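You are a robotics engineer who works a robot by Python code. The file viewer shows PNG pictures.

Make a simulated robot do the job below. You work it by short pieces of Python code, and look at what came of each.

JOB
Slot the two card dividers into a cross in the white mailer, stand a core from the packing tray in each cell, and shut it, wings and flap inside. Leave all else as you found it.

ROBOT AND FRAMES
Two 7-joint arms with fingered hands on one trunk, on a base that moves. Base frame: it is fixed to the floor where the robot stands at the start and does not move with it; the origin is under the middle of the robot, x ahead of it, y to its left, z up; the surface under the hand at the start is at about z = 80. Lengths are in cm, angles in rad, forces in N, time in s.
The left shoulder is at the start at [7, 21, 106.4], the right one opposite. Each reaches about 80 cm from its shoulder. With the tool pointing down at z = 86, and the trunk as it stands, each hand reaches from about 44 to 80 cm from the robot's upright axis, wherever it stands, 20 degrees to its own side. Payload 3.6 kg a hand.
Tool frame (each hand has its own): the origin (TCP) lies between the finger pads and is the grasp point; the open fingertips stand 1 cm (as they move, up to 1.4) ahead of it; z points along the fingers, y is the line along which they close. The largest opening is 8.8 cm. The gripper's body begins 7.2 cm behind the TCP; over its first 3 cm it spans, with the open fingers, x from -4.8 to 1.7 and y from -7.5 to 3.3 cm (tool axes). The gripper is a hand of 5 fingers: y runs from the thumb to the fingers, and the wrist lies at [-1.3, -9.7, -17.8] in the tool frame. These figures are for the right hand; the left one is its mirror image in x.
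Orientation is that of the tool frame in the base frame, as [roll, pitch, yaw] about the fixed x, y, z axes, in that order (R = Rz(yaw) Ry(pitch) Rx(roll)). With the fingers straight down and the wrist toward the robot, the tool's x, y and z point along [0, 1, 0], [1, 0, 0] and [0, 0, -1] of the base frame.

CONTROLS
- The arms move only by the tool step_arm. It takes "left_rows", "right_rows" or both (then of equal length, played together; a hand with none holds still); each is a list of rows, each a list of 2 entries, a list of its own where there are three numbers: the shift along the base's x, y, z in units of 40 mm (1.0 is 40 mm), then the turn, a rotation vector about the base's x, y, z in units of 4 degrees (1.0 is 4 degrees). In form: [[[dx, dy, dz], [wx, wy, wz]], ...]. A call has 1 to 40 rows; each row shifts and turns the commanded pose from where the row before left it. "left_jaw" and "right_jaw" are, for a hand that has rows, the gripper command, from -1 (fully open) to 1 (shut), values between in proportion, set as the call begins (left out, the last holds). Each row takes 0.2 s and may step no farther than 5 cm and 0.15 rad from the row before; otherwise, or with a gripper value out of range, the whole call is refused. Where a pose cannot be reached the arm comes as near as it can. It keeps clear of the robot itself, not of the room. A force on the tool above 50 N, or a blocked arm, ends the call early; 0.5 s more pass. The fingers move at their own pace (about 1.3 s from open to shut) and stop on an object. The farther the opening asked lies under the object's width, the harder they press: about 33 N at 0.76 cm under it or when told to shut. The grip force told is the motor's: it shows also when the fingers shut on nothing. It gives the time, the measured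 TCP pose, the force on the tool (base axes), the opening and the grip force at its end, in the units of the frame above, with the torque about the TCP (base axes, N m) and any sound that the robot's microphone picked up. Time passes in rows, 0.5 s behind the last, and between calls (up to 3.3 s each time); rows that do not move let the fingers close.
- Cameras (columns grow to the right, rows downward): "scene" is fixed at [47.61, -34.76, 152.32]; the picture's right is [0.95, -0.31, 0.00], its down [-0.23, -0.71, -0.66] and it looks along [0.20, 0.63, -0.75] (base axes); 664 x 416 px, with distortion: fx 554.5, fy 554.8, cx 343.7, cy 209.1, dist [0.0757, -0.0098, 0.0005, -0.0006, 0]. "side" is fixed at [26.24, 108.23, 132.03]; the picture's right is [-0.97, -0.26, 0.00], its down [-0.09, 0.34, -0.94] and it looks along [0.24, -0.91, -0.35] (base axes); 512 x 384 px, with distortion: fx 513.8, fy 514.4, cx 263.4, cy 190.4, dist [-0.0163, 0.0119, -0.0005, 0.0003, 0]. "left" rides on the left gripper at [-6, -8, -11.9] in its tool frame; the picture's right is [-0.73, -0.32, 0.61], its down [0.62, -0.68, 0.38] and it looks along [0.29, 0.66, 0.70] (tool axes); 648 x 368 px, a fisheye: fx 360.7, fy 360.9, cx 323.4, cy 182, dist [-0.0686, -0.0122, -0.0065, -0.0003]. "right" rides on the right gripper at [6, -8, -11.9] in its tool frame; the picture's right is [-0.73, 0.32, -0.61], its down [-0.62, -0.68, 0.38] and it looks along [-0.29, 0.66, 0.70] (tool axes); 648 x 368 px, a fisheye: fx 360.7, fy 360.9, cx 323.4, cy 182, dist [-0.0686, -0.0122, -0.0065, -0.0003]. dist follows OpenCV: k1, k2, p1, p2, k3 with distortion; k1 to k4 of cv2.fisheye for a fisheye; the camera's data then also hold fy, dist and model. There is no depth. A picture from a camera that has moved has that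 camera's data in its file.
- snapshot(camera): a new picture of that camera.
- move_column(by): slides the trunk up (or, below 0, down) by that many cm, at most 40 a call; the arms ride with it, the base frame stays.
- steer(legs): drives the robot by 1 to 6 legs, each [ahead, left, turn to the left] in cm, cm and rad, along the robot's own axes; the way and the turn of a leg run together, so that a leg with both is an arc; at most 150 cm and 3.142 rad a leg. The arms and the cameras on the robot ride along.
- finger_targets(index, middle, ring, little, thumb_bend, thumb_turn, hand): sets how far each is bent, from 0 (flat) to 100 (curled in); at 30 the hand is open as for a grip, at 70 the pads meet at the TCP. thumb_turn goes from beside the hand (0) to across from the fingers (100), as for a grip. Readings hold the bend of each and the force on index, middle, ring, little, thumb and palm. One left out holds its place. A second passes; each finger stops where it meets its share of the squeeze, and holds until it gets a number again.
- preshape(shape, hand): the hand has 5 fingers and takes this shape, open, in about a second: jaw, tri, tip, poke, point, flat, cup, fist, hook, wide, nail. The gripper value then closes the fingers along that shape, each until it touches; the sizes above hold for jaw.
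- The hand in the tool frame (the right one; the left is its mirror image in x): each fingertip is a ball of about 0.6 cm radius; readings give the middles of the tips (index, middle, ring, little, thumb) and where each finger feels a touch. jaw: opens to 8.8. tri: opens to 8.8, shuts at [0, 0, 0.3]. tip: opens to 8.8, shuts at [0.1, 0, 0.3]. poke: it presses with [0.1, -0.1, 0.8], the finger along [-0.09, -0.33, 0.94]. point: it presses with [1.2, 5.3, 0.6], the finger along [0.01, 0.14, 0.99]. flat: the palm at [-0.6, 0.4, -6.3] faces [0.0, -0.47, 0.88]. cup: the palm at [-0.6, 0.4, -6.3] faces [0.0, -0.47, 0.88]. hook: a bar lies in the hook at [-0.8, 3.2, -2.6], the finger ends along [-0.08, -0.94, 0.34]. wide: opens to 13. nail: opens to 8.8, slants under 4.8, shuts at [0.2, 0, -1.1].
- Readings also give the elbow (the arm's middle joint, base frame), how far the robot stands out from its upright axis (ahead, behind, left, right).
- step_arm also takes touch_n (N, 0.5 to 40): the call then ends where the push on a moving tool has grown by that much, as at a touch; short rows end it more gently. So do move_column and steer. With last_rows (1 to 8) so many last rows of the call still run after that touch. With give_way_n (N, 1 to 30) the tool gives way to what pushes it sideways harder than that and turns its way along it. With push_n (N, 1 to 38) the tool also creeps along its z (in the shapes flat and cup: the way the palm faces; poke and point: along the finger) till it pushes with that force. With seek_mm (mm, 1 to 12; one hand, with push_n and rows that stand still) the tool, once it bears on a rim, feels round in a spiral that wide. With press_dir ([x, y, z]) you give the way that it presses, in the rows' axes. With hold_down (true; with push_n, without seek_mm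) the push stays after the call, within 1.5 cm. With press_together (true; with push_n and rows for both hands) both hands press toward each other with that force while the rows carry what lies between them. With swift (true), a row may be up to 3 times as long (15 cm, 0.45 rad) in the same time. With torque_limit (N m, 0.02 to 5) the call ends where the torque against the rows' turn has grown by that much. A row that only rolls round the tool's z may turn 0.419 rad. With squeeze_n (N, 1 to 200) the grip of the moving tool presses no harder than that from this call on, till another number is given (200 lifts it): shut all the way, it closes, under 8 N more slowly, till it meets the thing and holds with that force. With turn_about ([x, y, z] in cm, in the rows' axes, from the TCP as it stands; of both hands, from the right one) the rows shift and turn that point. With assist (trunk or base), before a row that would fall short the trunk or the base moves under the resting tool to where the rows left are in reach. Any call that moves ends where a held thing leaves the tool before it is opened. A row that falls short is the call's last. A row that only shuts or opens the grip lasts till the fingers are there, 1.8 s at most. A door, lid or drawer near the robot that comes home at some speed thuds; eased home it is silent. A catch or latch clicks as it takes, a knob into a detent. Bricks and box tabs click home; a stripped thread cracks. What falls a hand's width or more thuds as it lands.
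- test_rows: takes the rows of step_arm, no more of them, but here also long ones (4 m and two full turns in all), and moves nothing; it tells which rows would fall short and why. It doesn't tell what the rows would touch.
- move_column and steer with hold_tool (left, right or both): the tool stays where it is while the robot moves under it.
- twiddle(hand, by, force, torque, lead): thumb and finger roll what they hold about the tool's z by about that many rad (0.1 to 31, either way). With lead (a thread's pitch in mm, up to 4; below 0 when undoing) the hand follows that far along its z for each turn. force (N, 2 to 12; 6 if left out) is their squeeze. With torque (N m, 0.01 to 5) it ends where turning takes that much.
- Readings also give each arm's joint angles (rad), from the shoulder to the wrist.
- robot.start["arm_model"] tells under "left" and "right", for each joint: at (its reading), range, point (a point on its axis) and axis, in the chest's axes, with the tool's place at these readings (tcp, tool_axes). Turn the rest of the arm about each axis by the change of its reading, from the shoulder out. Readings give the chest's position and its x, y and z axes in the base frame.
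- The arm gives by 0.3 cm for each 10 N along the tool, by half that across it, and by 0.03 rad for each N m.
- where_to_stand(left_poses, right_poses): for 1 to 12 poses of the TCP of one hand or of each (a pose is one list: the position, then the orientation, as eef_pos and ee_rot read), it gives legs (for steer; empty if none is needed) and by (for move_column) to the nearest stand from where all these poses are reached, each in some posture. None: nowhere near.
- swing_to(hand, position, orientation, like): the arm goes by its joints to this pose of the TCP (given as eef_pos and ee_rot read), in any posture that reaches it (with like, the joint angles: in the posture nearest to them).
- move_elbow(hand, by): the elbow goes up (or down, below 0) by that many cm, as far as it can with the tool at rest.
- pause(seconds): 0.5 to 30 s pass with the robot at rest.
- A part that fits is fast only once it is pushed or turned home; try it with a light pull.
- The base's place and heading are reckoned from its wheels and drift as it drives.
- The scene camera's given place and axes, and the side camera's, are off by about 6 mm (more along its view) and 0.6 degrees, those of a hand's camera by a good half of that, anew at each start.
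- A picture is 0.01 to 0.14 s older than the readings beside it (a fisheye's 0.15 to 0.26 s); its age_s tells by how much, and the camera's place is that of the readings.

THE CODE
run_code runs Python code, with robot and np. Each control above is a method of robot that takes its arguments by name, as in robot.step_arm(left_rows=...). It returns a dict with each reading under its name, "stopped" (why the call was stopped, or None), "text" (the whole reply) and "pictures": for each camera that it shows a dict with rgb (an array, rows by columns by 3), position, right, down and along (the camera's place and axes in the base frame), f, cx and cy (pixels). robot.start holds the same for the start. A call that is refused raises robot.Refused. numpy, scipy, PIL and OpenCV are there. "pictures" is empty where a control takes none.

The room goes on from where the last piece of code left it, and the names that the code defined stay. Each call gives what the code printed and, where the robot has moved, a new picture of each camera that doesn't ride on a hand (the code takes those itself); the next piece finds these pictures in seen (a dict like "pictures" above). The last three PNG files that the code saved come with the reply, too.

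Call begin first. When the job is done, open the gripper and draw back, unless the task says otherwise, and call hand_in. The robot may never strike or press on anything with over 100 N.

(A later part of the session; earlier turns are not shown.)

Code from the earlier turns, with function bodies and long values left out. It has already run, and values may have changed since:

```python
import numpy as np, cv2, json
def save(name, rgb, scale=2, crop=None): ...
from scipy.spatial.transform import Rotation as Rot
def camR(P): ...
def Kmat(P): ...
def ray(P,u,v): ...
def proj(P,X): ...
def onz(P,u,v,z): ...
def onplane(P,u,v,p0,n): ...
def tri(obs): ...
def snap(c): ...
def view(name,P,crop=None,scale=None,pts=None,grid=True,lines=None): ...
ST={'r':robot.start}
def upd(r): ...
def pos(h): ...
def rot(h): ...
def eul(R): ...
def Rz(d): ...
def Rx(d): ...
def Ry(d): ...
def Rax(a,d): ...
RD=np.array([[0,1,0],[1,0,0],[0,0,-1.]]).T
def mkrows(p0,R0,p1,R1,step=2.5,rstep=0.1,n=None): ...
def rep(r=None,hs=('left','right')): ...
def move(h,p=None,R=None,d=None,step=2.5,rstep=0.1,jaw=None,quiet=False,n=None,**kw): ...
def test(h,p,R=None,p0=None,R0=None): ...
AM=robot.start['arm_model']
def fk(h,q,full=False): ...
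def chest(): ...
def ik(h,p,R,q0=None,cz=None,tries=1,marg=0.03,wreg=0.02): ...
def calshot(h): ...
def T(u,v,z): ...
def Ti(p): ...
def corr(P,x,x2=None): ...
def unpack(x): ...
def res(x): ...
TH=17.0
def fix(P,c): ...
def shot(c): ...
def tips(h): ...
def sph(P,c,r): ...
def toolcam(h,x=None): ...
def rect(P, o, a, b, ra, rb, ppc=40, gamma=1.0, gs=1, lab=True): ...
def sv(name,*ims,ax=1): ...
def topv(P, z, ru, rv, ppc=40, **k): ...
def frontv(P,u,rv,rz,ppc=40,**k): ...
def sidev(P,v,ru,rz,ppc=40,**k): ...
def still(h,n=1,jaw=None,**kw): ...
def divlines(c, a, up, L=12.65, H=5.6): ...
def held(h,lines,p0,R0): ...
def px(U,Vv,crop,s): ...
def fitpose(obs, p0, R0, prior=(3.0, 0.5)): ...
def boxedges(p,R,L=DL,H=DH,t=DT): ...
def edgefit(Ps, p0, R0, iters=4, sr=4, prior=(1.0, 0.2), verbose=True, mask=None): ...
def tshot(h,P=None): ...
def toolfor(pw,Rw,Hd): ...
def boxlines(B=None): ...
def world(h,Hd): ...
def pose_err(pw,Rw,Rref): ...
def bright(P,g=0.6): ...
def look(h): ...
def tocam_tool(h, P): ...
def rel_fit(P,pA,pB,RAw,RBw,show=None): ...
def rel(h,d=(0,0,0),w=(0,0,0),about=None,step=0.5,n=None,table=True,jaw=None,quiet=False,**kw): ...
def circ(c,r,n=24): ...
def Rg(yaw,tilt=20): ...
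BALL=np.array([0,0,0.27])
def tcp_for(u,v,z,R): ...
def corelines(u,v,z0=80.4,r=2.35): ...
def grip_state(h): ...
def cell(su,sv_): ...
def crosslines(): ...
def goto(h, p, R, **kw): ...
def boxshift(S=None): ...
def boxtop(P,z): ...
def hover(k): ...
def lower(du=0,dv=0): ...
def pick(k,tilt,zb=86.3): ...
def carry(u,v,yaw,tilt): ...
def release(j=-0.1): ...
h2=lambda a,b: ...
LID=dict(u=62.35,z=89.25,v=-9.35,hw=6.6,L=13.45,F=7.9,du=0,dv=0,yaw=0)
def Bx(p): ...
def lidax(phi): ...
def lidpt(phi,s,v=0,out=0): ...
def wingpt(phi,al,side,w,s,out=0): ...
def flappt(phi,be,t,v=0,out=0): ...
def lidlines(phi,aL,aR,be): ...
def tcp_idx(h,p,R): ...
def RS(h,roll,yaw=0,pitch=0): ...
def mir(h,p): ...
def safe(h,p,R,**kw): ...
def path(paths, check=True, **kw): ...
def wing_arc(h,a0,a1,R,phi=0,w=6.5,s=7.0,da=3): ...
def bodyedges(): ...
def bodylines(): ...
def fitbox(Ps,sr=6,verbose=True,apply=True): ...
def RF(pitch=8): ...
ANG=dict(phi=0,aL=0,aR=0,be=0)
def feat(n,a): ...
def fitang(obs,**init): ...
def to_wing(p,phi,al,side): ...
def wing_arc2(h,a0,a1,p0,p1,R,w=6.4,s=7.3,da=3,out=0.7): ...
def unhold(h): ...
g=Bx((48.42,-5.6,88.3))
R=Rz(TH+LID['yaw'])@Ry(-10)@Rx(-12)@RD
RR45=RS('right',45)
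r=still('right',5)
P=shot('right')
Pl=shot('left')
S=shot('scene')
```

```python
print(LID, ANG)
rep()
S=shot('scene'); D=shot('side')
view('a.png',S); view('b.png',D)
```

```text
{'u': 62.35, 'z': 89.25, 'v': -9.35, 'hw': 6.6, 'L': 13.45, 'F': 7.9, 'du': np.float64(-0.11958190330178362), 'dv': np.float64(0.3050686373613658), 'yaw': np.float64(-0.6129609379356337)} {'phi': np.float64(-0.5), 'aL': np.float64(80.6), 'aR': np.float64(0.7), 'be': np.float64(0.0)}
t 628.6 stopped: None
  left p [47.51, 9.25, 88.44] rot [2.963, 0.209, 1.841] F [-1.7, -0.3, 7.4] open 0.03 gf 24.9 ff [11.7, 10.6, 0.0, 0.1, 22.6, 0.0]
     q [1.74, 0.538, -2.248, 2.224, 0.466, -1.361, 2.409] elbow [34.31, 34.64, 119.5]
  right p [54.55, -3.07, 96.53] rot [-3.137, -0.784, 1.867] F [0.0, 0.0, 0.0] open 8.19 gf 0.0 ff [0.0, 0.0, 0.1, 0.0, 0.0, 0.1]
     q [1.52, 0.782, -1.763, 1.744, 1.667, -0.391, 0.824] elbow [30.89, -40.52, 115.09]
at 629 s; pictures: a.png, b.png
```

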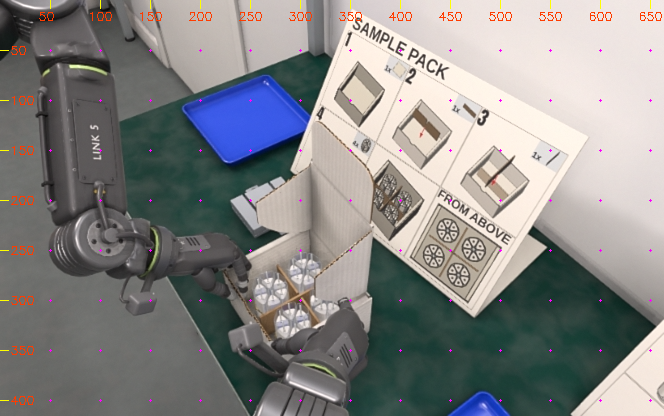

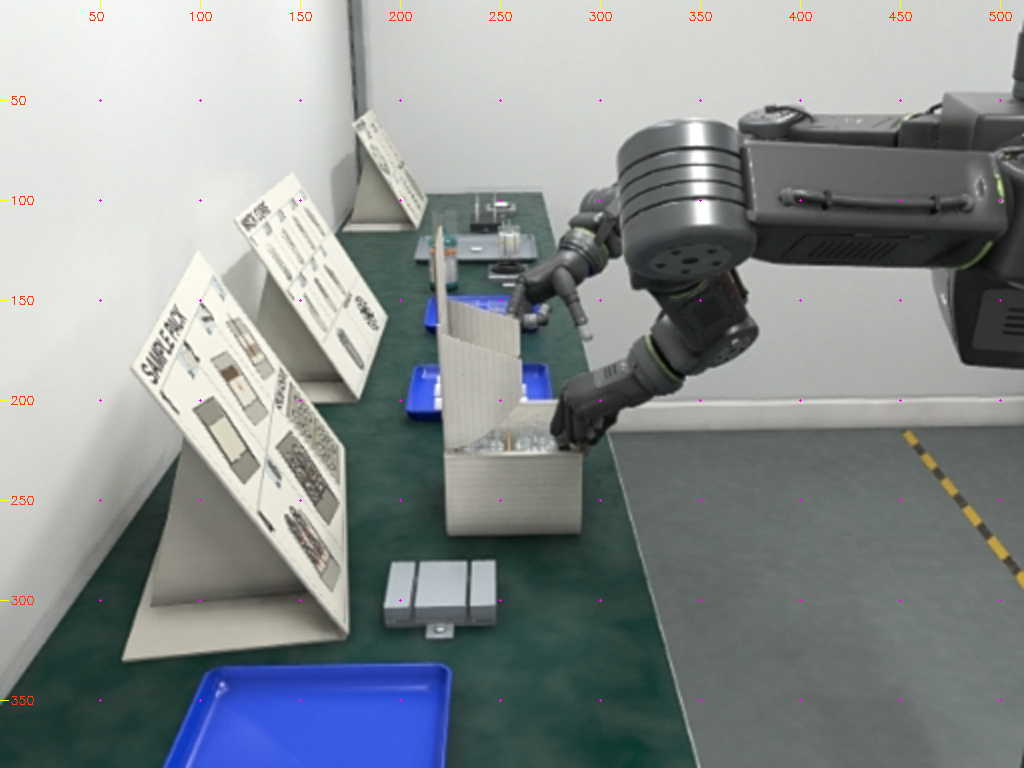

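```python
print(np.array(AM['right']['range']))
def RFL(roll,be): return Rz(TH+LID['yaw'])@Ry(-be)@Rx(roll)@RD
for roll,vv in ((15,-2),(30,-3.5),(45,-4.2),(60,-4.5)):
    q=None; print('roll',roll)
    for be in (0,20,40,60,75,90):
        R=RFL(roll,be); p=T(*flappt(-0.5,be,6.1,vv))-R@np.array([0,0,0.25])
        e,q,el,c=ik('right',p,R,q)
        print('  ',be,'e %.2f'%e,q.round(2),'elbow',el.round(0),'wrist',Ti(p+R@np.array([-1.3,-9.7,-17.8])),'cam',Ti(p+R@np.array([6,-8,-11.9])))
print('left wrist',Ti(pos('left')+rot('left')@np.array([1.3,-9.7,-17.8])),'cam',Ti(pos('left')+rot('left')@np.array([-6,-8,-11.9])))
```

```text
[[-1.15  2.97]
 [-0.4   2.57]
 [-2.57  2.57]
 [ 0.03  2.51]
 [-2.86  2.86]
 [-1.41  1.41]
 [-3.    3.  ]]
roll 15
   0 e 0.00 [ 1.82  0.17 -1.67  1.17  1.54 -0.98  0.87] elbow [ 37. -23. 124.] wrist [ 52.62 -16.94 125.9 ] cam [ 54.41  -8.39 122.09]
   20 e 0.00 [ 1.69  0.38 -1.58  1.63  0.87 -0.9   1.31] elbow [ 36. -30. 120.] wrist [ 45.26 -16.87 121.2 ] cam [ 48.26  -8.32 118.2 ]
   40 e 0.00 [ 1.27  0.45 -1.3   1.89  0.19 -0.97  1.36] elbow [ 35. -32. 109.] wrist [ 39.96 -16.81 114.27] cam [ 43.81  -8.27 112.44]
   60 e 0.00 [ 0.75  0.37 -0.99  1.94 -0.41 -0.72  1.24] elbow [ 28. -30.  96.] wrist [ 37.35 -16.78 105.94] cam [ 41.59  -8.25 105.51]
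   75 e 0.00 [ 0.51  0.28 -0.86  1.84 -1.12 -0.43  1.62] elbow [ 23. -27.  91.] wrist [ 37.36 -16.78  99.39] cam [ 41.57  -8.25 100.04]
   90 e 0.00 [ 0.72  0.37 -1.22  1.62 -1.74 -0.82  2.34] elbow [ 27. -30.  95.] wrist [ 39.07 -16.8   93.05] cam [42.97 -8.26 94.75]
roll 30
   0 e 0.00 [ 1.67  0.3  -1.5   1.21  1.58 -0.9   0.82] elbow [ 37. -27. 120.] wrist [ 52.56 -22.67 123.78] cam [ 54.35 -13.41 122.32]
   20 e 0.00 [ 1.46  0.48 -1.34  1.62  0.97 -0.74  1.12] elbow [ 36. -33. 114.] wrist [ 45.93 -22.6  119.21] cam [ 48.12 -13.35 118.42]
   40 e 0.00 [ 1.05  0.5  -1.04  1.84  0.4  -0.66  1.12] elbow [ 32. -34. 104.] wrist [ 41.26 -22.55 112.65] cam [ 43.6  -13.3  112.62]
   60 e 0.00 [ 0.68  0.42 -0.83  1.87 -0.08 -0.34  1.08] elbow [ 27. -32.  95.] wrist [ 39.12 -22.52 104.89] cam [ 41.34 -13.28 105.63]
   75 e 0.00 [ 0.48  0.31 -0.7   1.76  1.04  0.08 -0.34] elbow [ 23. -29.  91.] wrist [ 39.34 -22.53  98.84] cam [ 41.29 -13.27 100.1 ]
   90 e 0.00 [ 0.6   0.37 -0.94  1.55  0.73  0.57 -0.06] elbow [ 25. -30.  93.] wrist [ 41.12 -22.55  93.05] cam [ 42.68 -13.29  94.75]
roll 45
   0 e 0.00 [ 1.49  0.37 -1.29  1.23  1.65 -0.83  0.75] elbow [ 37. -30. 115.] wrist [ 52.51 -26.9  120.64] cam [ 54.31 -17.58 121.63]
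   20 e 0.00 [ 1.26  0.5  -1.13  1.56  1.22 -0.61  0.84] elbow [ 34. -33. 109.] wrist [ 46.95 -26.84 116.26] cam [ 48.31 -17.52 117.77]
   40 e 0.00 [ 0.97  0.53 -0.96  1.73  0.89 -0.38  0.76] elbow [ 31. -34. 102.] wrist [ 43.23 -26.8  110.24] cam [ 44.   -17.47 112.1 ]
   60 e 0.00 [ 0.8   0.53 -0.94  1.72  0.63  0.01  0.68] elbow [ 28. -34.  98.] wrist [ 41.79 -26.78 103.32] cam [ 41.89 -17.45 105.28]
   75 e 0.00 [ 0.72  0.48 -0.95  1.6   0.49  0.35  0.6 ] elbow [ 27. -33.  96.] wrist [ 42.33 -26.79  98.03] cam [ 41.91 -17.45  99.92]
   90 e 0.00 [ 0.67  0.38 -0.91  1.39  0.29  0.71  0.57] elbow [ 27. -30.  95.] wrist [ 44.21 -26.81  93.05] cam [ 43.32 -17.47  94.75]
roll 60
   0 e 0.00 [ 1.29  0.37 -1.05  1.22  1.71 -0.8   0.66] elbow [ 36. -30. 110.] wrist [ 52.48 -29.8  116.7 ] cam [ 54.27 -21.06 120.07]
   20 e 0.00 [ 1.04  0.42 -0.86  1.46  1.54 -0.62  0.46] elbow [ 33. -32. 104.] wrist [ 48.27 -29.75 112.55] cam [ 48.81 -21.   116.3 ]
   40 e 0.00 [ 0.76  0.34 -0.61  1.56  1.63 -0.54 -0.08] elbow [ 29. -30.  97.] wrist [ 45.74 -29.73 107.22] cam [ 44.97 -20.96 110.9 ]
   60 e 0.00 [ 0.57  0.15 -0.37  1.5   1.94 -0.67 -0.85] elbow [ 26. -25.  92.] wrist [ 45.18 -29.72 101.34] cam [ 43.2  -20.94 104.5 ]
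   75 e 0.00 [ 0.52  0.06 -0.27  1.37  2.17 -0.87 -1.35] elbow [ 25. -22.  91.] wrist [ 46.11 -29.73  97.  ] cam [ 43.38 -20.94  99.52]
   90 e 0.00 [ 0.57  0.01 -0.26  1.14  2.38 -1.12 -1.76] elbow [ 26. -21.  92.] wrist [ 48.13 -29.75  93.05] cam [ 44.85 -20.96  94.75]
left wrist [ 35.56  -0.16 103.62] cam [38.06 -8.51 99.75]
at 629 s; pictures: none, as the robot has not moved
```

```python
rel('right',(0,-3,2),step=1,quiet=True)
R=RFL(45,0); pg=T(*flappt(-0.5,0,6.0,-4.1))-R@np.array([0,0,0.25])
pre=pg-R@np.array([0,0,5.0])
p1=Ti(pos('right')); p2=Ti(pre); print(p1,p2)
safe('right',T(p1[0]+2,p1[1]-2,p2[2]),R,step=2)
upd(robot.preshape(shape='tri',hand='right'))
safe('right',pre,R,step=2,jaw=0.1)
P=look('right'); rep()
S=shot('scene'); D=shot('side')
L=lidlines(-0.5,86,87,0)
view('a.png',P,lines=L); view('b.png',D,crop=(180,60,340,280),lines=L); view('c.png',S,crop=(200,80,460,360),lines=L)
```

```text
[ 51.33 -21.94  98.64] [ 62.32 -16.93 112.41]
t 635.7 stopped: None
  left p [47.52, 9.26, 88.42] rot [2.963, 0.209, 1.843] F [-1.3, -2.6, 8.3] open 0.03 gf 25.3 ff [13.1, 10.1, 0.1, 0.0, 24.2, 0.0]
     q [1.731, 0.536, -2.251, 2.22, 0.457, -1.36, 2.412] elbow [34.5, 34.53, 119.34]
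  right p [64.42, 2.29, 112.28] rot [-3.14, -0.783, 1.852] F [-1.0, 0.5, -0.1] open 3.9 gf 0.0 ff [0.1, 0.0, 0.0, 0.0, 0.0, 0.1]
     q [1.693, 0.436, -1.541, 1.201, 1.962, -0.759, 0.639] elbow [35.86, -31.6, 120.46]
at 636 s; pictures: scene, side, a.png, b.png, c.png
```

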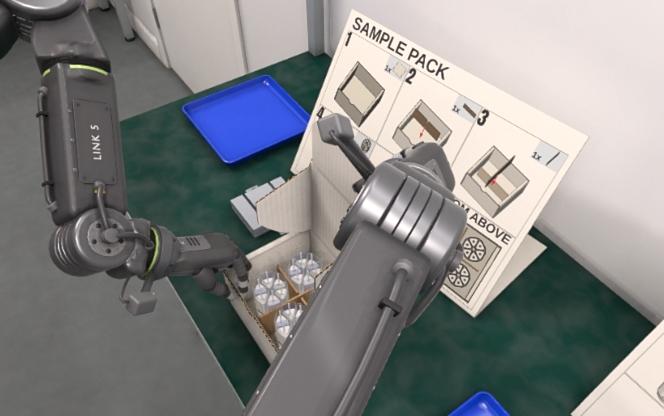

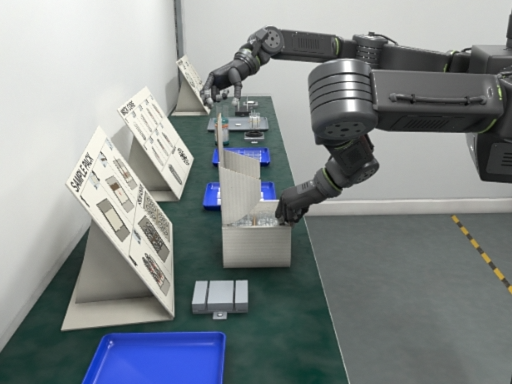

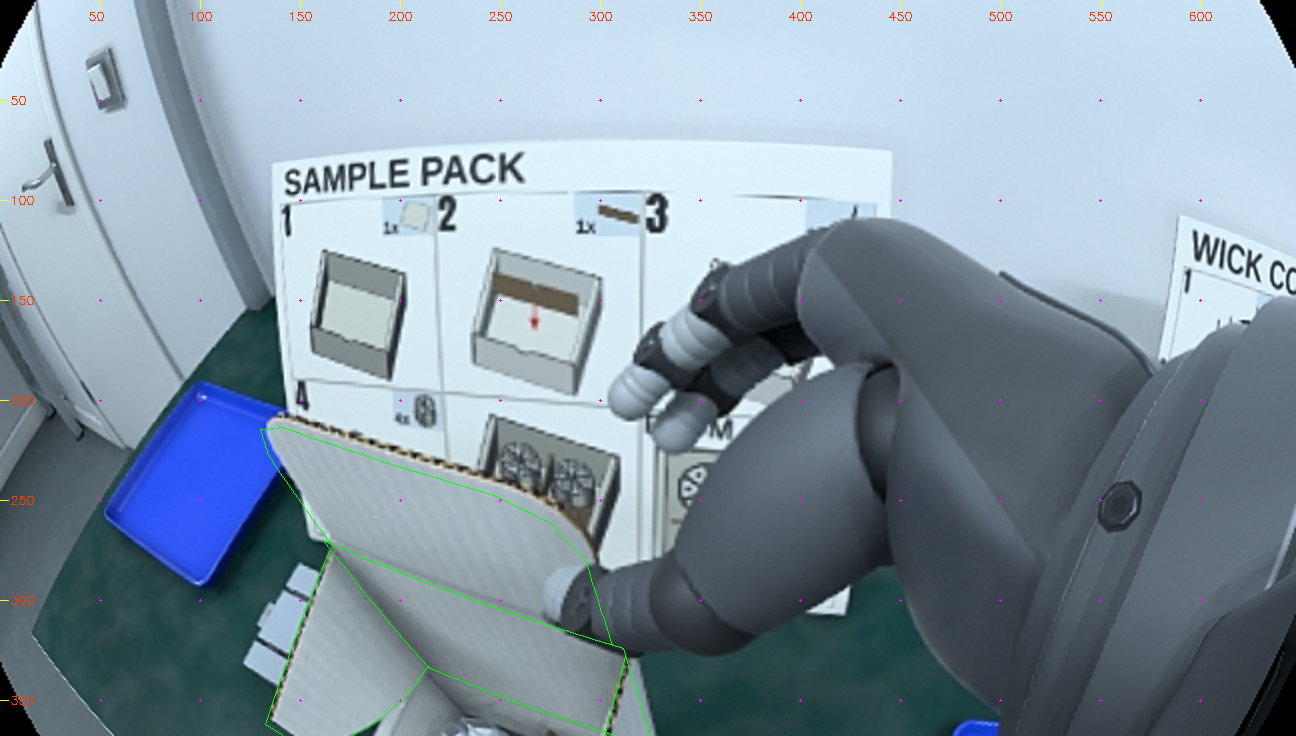

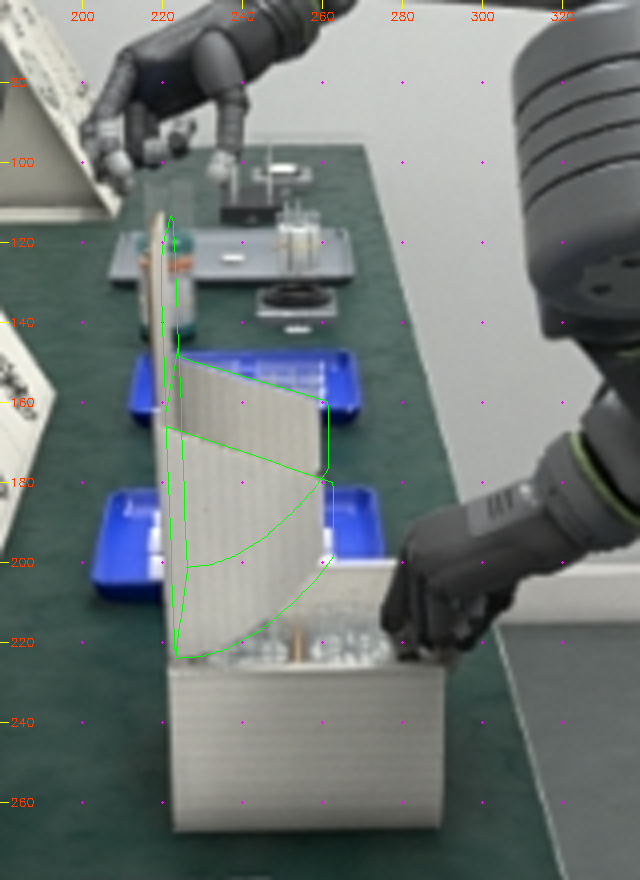

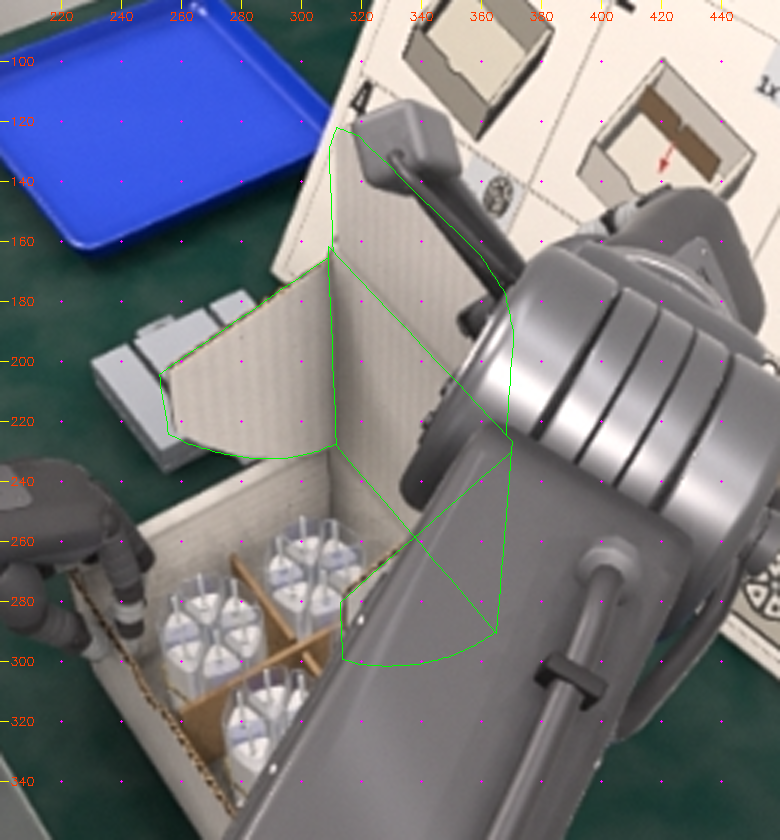

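```python
R=RFL(45,0); pg=T(*flappt(-1.6,0,6.0,-4.0))-R@np.array([0,0,0.25])
safe('right',pg,R,step=0.8)
still('right',1,0.7,squeeze_n=18); r=still('right',1,1,squeeze_n=18); r=still('right',3)
rep(); print(r['right_fingertips'],r['right_touch'],r['right_mean force'])
P=look('right'); D=shot('side')
L=lidlines(-1.6,86,87,0)
view('a.png',P,lines=L); view('b.png',D,crop=(180,60,340,280))
```

```text
t 641.6 stopped: None
  left p [47.51, 9.25, 88.4] rot [2.963, 0.209, 1.843] F [-1.8, -1.2, 8.6] open 0.03 gf 24.5 ff [13.0, 9.8, 0.0, 0.0, 24.8, 0.0]
     q [1.737, 0.536, -2.248, 2.222, 0.464, -1.361, 2.41] elbow [34.4, 34.68, 119.54]
  right p [63.94, 5.53, 109.02] rot [-3.141, -0.788, 1.856] F [-0.7, -0.2, 0.2] open 0.02 gf 17.2 ff [11.6, 6.6, 0.0, 0.0, 18.8, 0.1]
     q [1.667, 0.38, -1.6, 1.21, 1.934, -0.665, 0.686] elbow [36.02, -29.87, 119.7]
[[1.07, 0.34, 0.32], [-0.55, 0.31, 0.39], [-2.08, -0.51, -5.4], [-3.1, -0.54, -5.77], [0.19, -0.69, 0.18]] [[1.07, -0.04, 0.33], [-0.57, -0.05, 0.17], None, None, [0.22, -0.26, 0.15]] [-0.26, 0.4, 0.06]
at 642 s; pictures: scene, side, a.png, b.png
```

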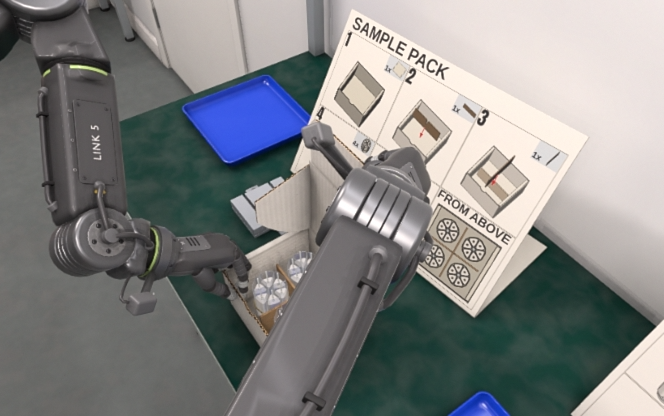

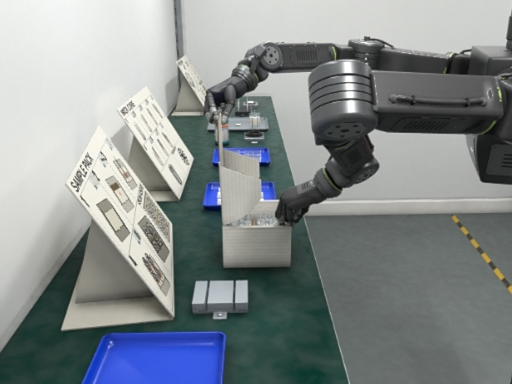

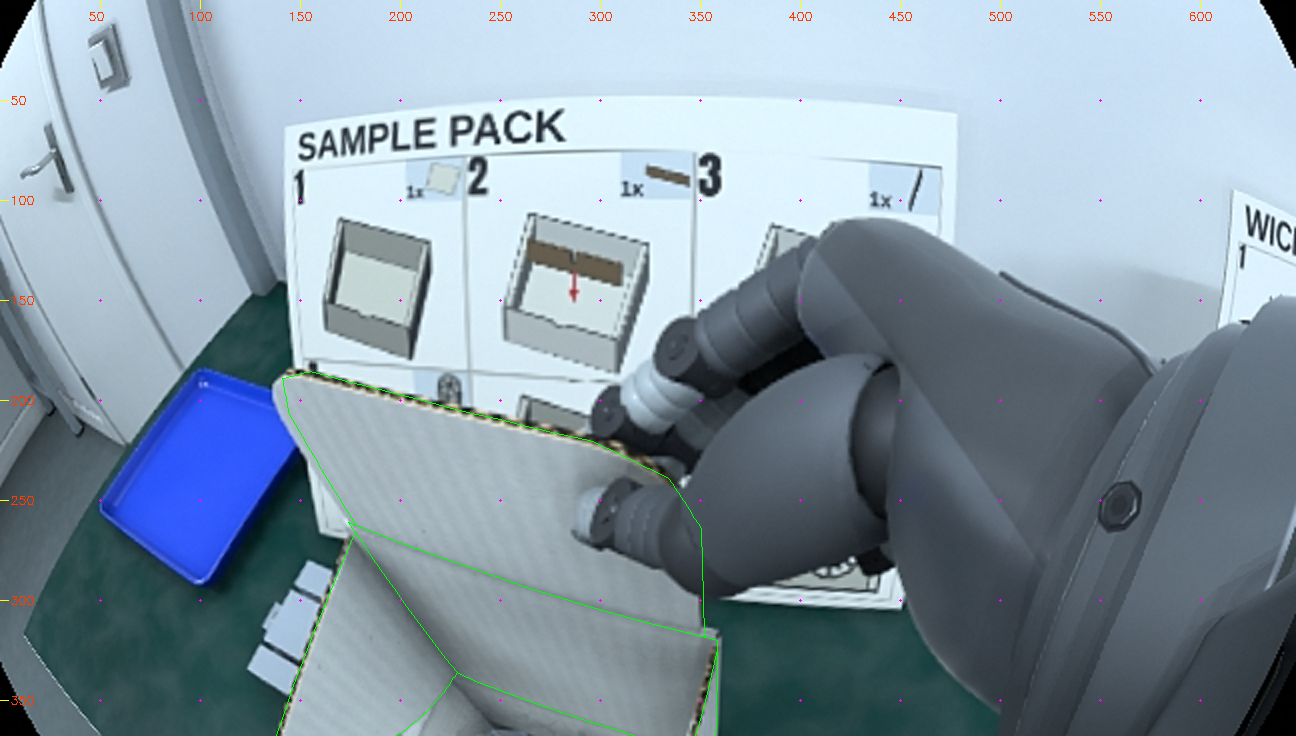

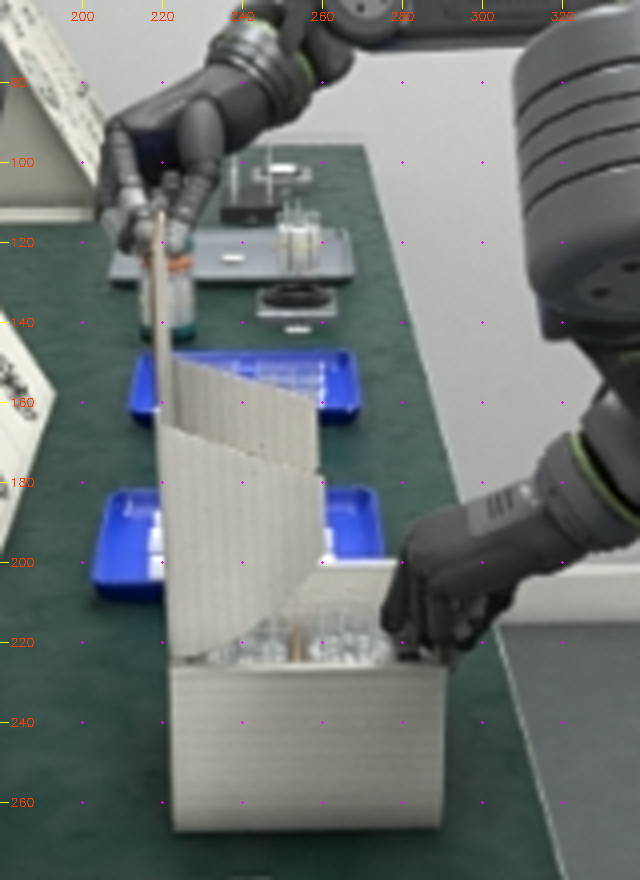

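```python
CR=T(*flappt(-1.3,0,0,-4.0)); P0,R0_=pos('right').copy(),rot('right').copy()
AX=Rz(TH+LID['yaw'])@np.array([0,1,0.])
def fold_pose(a):
    Q=Rot.from_rotvec(-AX*np.radians(a)).as_matrix(); return CR+Q@(P0-CR),Q@R0_
r=path({'right':[fold_pose(a) for a in np.arange(2,32.1,2)]+[fold_pose(32)]*2},touch_n=8)
print(r['right_mean force'] if 'right_mean force' in r else '', r['right_wrist_torque'], r['right_fingertips'])
P=look('right'); D=shot('side')
L=lidlines(-1.3,86,87,32)
view('a.png',P,lines=L); view('b.png',D,crop=(180,60,340,280),lines=L)
```

```text
right idx [ 59.61 -12.64 108.99] err 0.33 F [-2.03 -1.16  7.1 ] ff [13.9, 6.0, 0.0, 0.0, 18.8, 0.1]
[-0.8, -1.63, 7.75] [0.04, 0.06, -0.03] [[0.79, 0.58, 0.45], [-0.74, 0.31, 0.28], [-2.01, -0.33, -5.5], [-3.11, -0.51, -5.87], [0.21, -0.45, 0.15]]
at 647 s; pictures: scene, side, a.png, b.png
```

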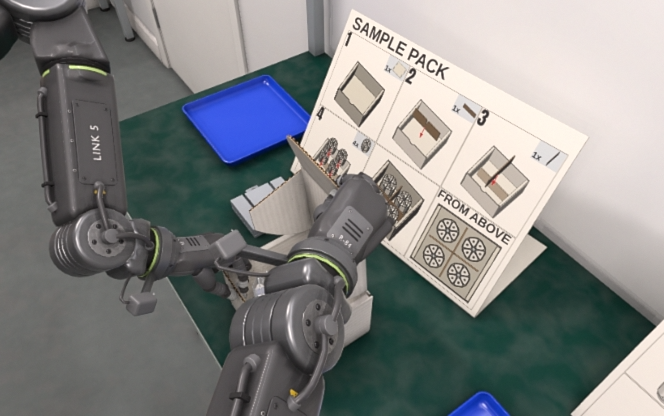

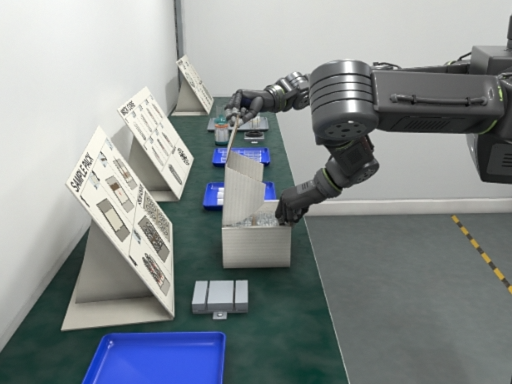

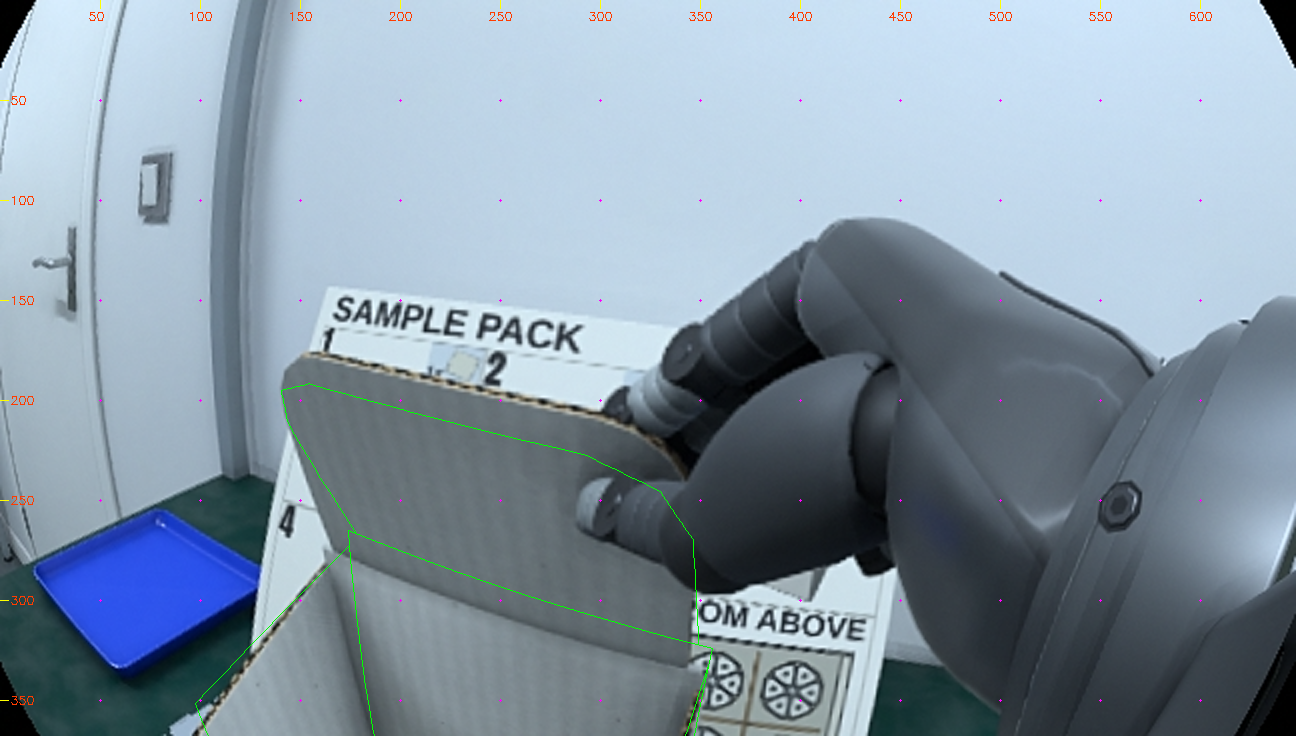

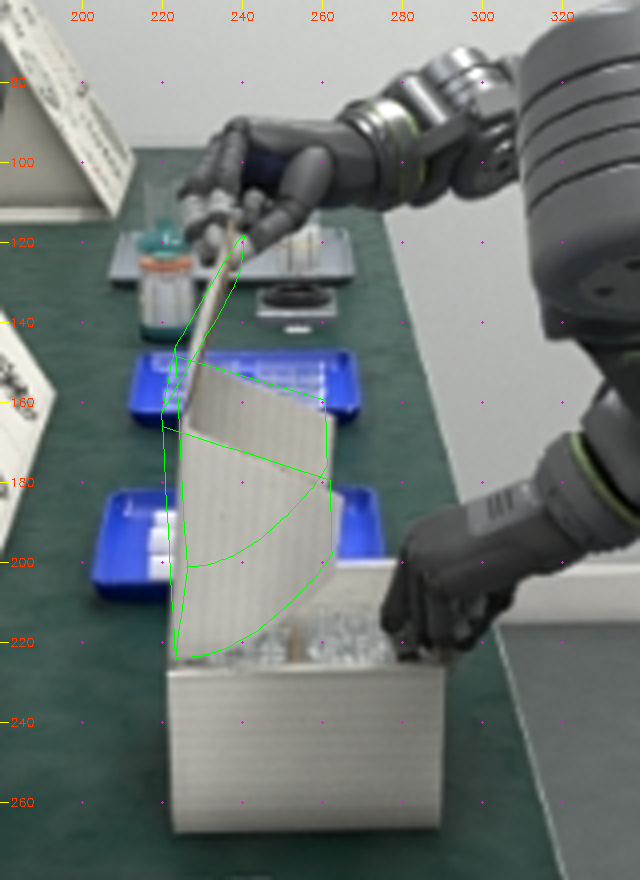

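```python
r=path({'right':[fold_pose(a) for a in np.arange(34,54.1,2)]+[fold_pose(54)]*2},touch_n=8)
print(r['right_mean force'] if 'right_mean force' in r else '', r['right_wrist_torque'], r['right_fingertips'],r['left_force'])
P=look('right'); D=shot('side')
L=lidlines(-1.3,86,87,54)
view('a.png',P,lines=L); view('b.png',D,crop=(180,60,340,280),lines=L)
```

```text
right idx [ 57.44 -12.6  106.83] err 0.33 F [-0.75 -2.8   2.9 ] ff [11.7, 7.5, 0.0, 0.0, 17.5, 0.0]
[-0.4, -3.94, 3.86] [0.01, 0.01, -0.03] [[0.86, 0.26, 0.19], [-0.73, 0.4, 0.28], [-2.01, -0.33, -5.5], [-3.11, -0.51, -5.87], [-0.03, -0.57, 0.17]] [-1.0, 1.0, 8.5]
at 650 s; pictures: scene, side, a.png, b.png
```

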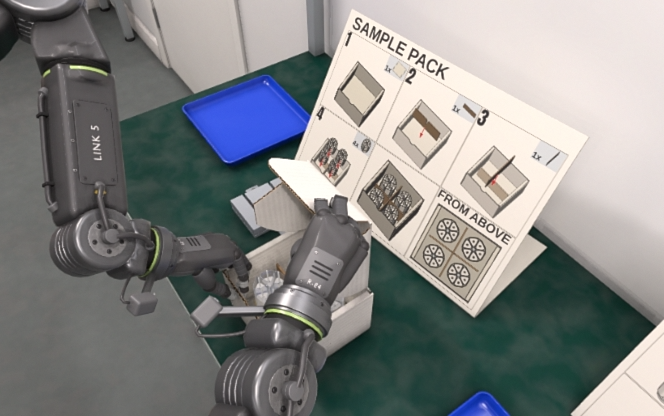

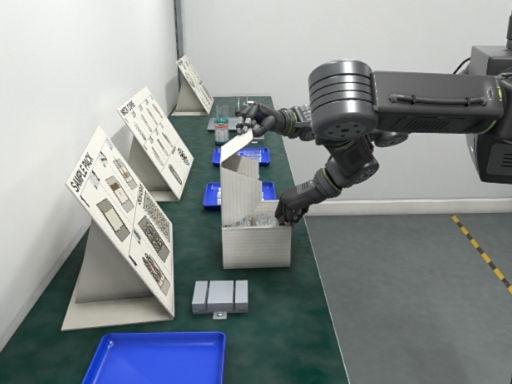

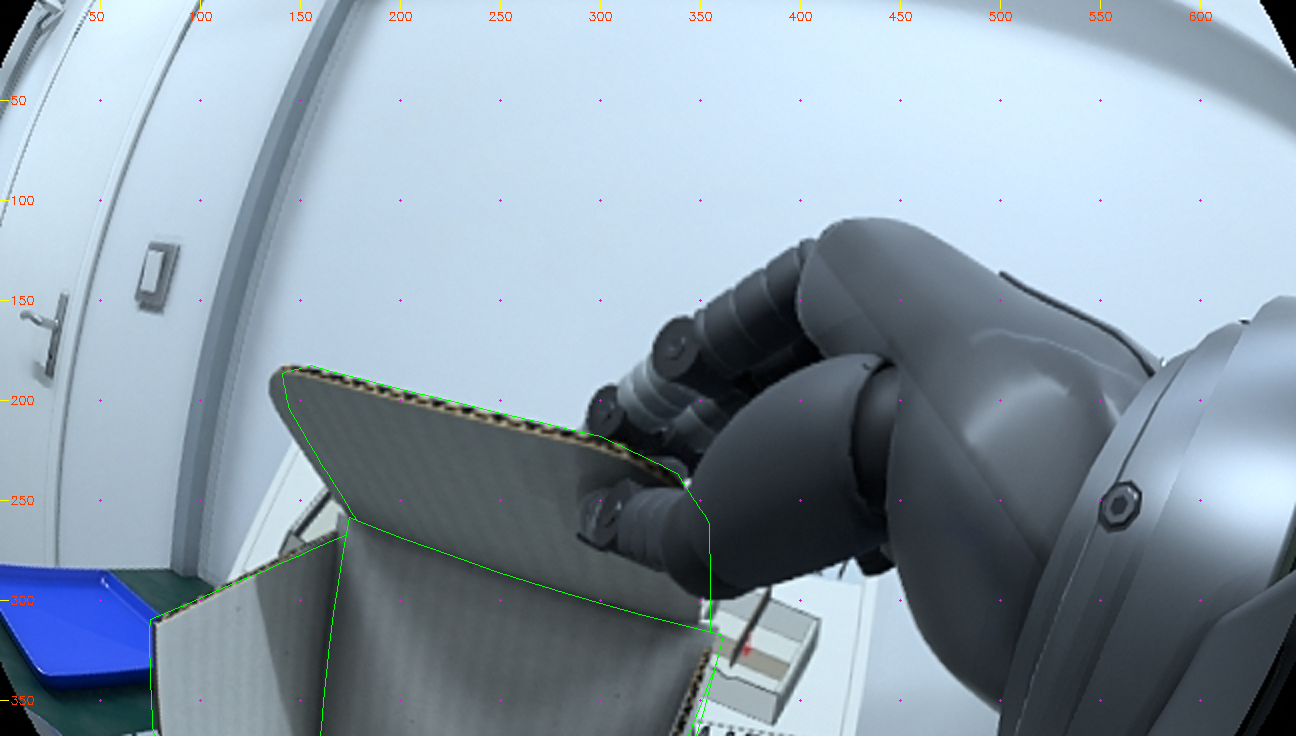

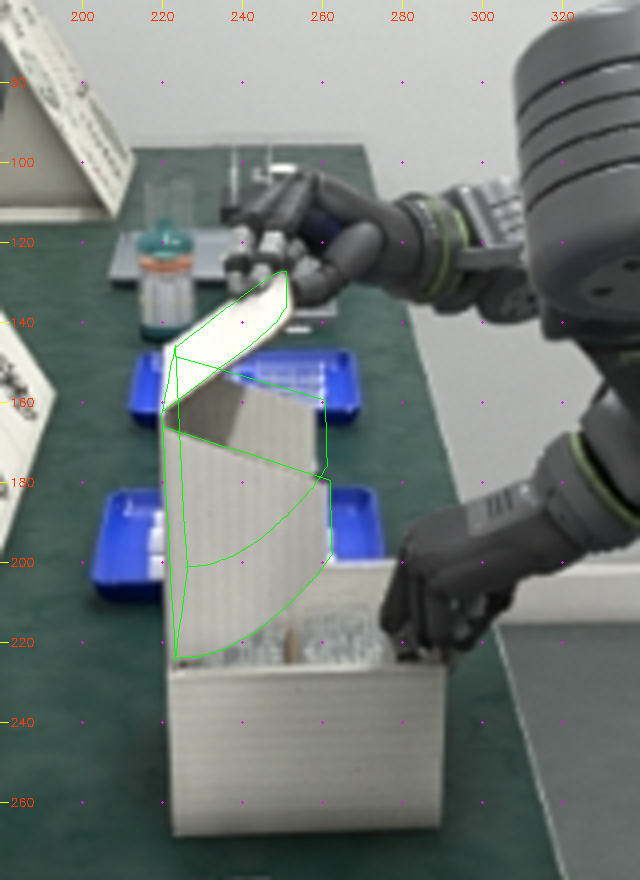

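```python
off=np.zeros(3)
def fp(a): p,R=fold_pose(a); return p+off,R
for a0,a1 in ((54,62),(62,68),(68,74)):
    F=Ti(ST['r'].get('right_mean force',ST['r']['right_force']))
    e=Ti(pos('right')-fp(a0)[0]); print('F',F,'e',e)
    off=off+T(0,np.clip(F[1]*0.04,-.2,.2),0)
    L_=[fp(a) for a in np.arange(a0+2,a1+.1,2)]
    # keep the measured sag so that rows only add the arc
    d=pos('right')-(fold_pose(a0)[0]); d=d-AX*(d@AX)+AX*((pos('right')-fold_pose(a0)[0])@AX+np.clip(F[1]*0.04,-.2,.2))
    r=path({'right':[(fold_pose(a)[0]+AX*(d@AX),fold_pose(a)[1]) for a in list(np.arange(a0+2,a1+.1,2))+[a1,a1,a1]]},touch_n=8)
    print(Ti(r['right_mean force']))
P=look('right'); D=shot('side'); S=shot('scene')
fitbox([S,D],apply=False)
L=lidlines(-1.3,86,87,74)
view('a.png',P,lines=L); view('b.png',D,crop=(180,60,340,280),lines=L); view('c.png',S,crop=(160,100,420,400))
```

```text
F [-0.93 -2.5   2.59] e [ 0.15  0.04 -0.24]
right idx [ 57.13 -12.47 106.25] err 0.21 F [-0.7   1.47  3.  ] ff [10.4, 7.8, 0.0, 0.0, 15.5, 0.0]
[-0.9   1.11  3.67]
F [-0.9   1.11  3.67] e [ 0.04  0.25 -0.02]
right idx [ 56.52 -12.47 105.72] err 0.20 F [-0.53 -1.72  1.7 ] ff [10.9, 7.9, 0.1, 0.0, 17.4, 0.0]
[-0.85 -0.8   2.66]
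F [-0.85 -0.8   2.66] e [ 0.01  0.07 -0.07]
right idx [ 56.36 -12.45 105.24] err 0.21 F [-1.28 -0.76  2.6 ] ff [10.2, 8.7, 0.0, 0.0, 17.0, 0.0]
[-1.16 -1.31  2.51]
box du,dv,yaw [0.45 0.62 3.21] n [40, 74] med res 0.55
at 655 s; pictures: scene, side, a.png, b.png, c.png
```

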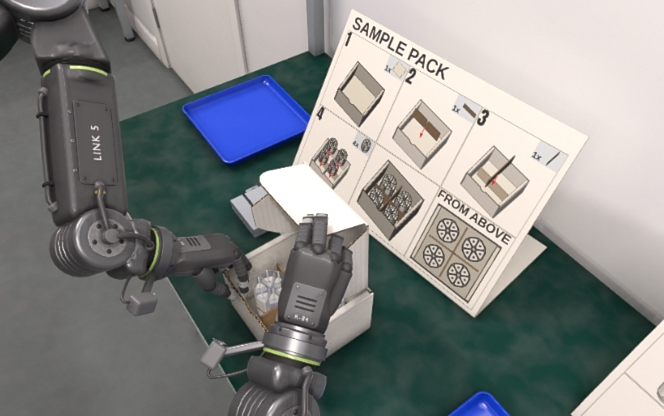

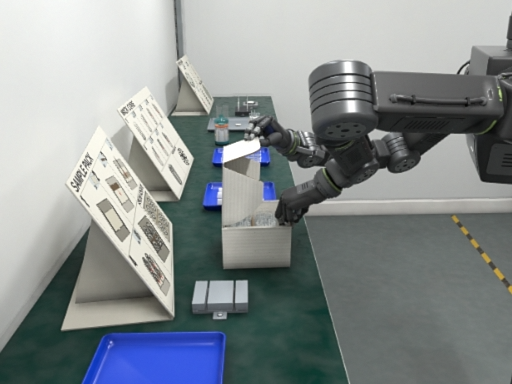

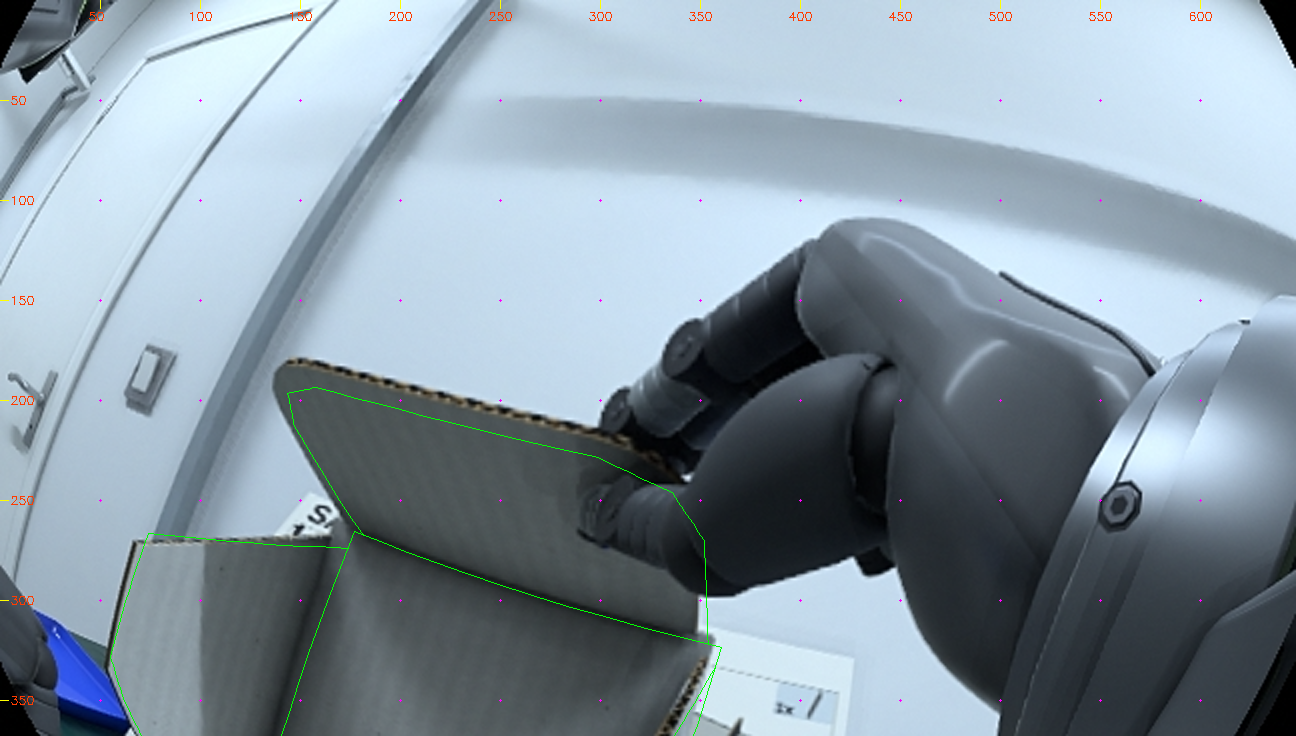

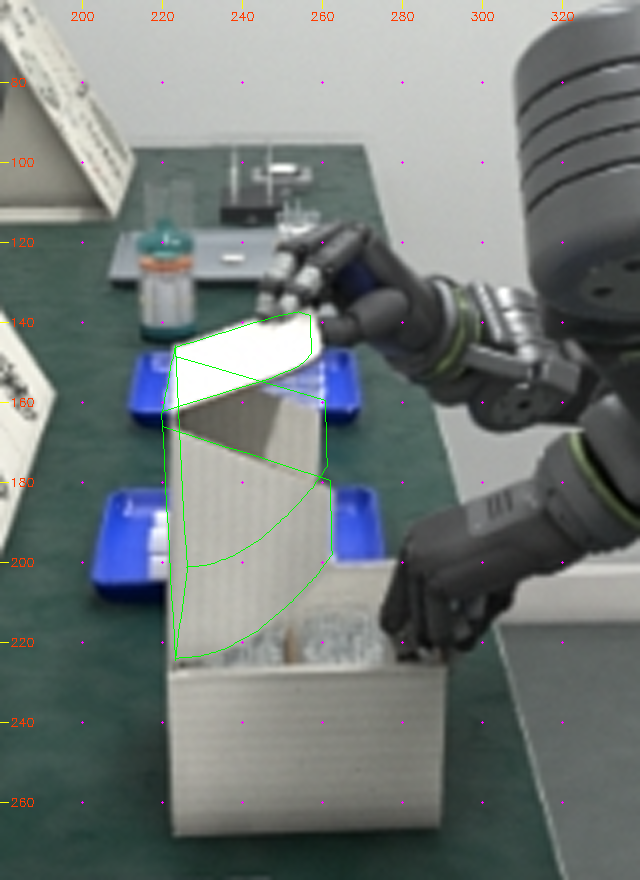

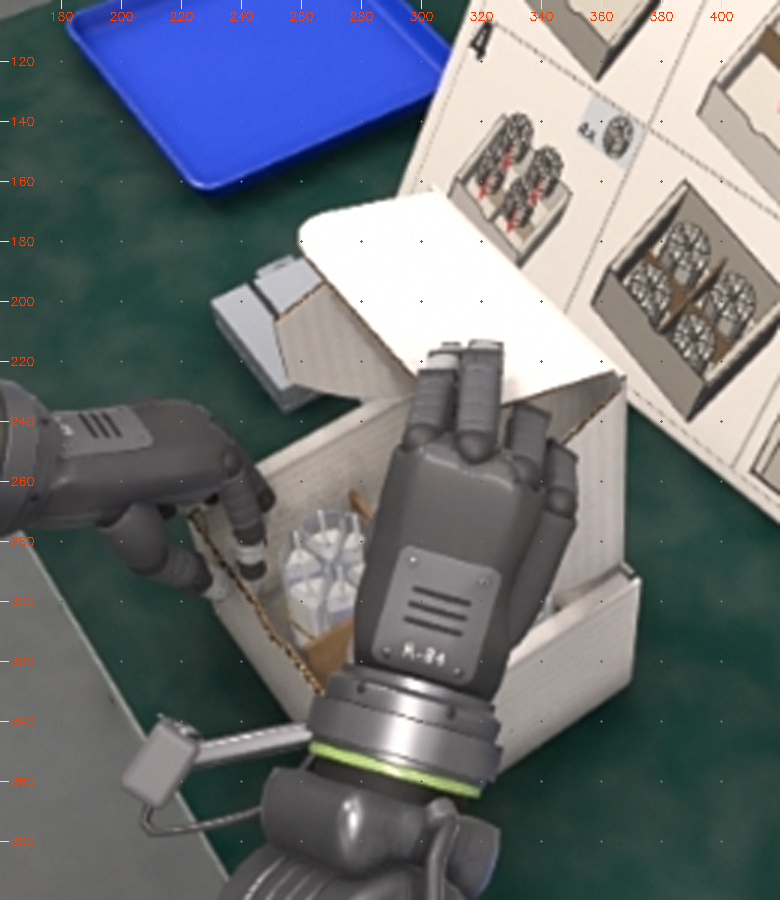

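```python
d=pos('right')-fold_pose(74)[0]
r=path({'right':[(fold_pose(a)[0]+AX*(d@AX),fold_pose(a)[1]) for a in list(np.arange(71,49.9,-3))+[50,50,50]]},touch_n=8)
print(Ti(r['right_mean force']))
still('right',2,1,squeeze_n=4); still('right',4,0.3)
R=rot('right')
safe('right',pos('right')-R@np.array([0,0,5.5]),R,step=1)
P=look('right'); D=shot('side'); S=shot('scene')
fitbox([S,D])
L=lidlines(0,86,87,48)
view('a.png',P,lines=L); view('b.png',D,crop=(180,60,340,280),lines=L); view('c.png',S,crop=(160,100,420,400),lines=L+bodylines())
```

```text
right idx [ 57.72 -12.1  107.39] err 0.22 F [ 0.14 -0.57  0.2 ] ff [10.9, 6.5, 0.0, 0.1, 17.4, 0.0]
[0.09 0.25 0.19]
box du,dv,yaw [0.47 0.65 3.37] n [38, 74] med res 0.46
at 664 s; pictures: scene, side, a.png, b.png, c.png
```

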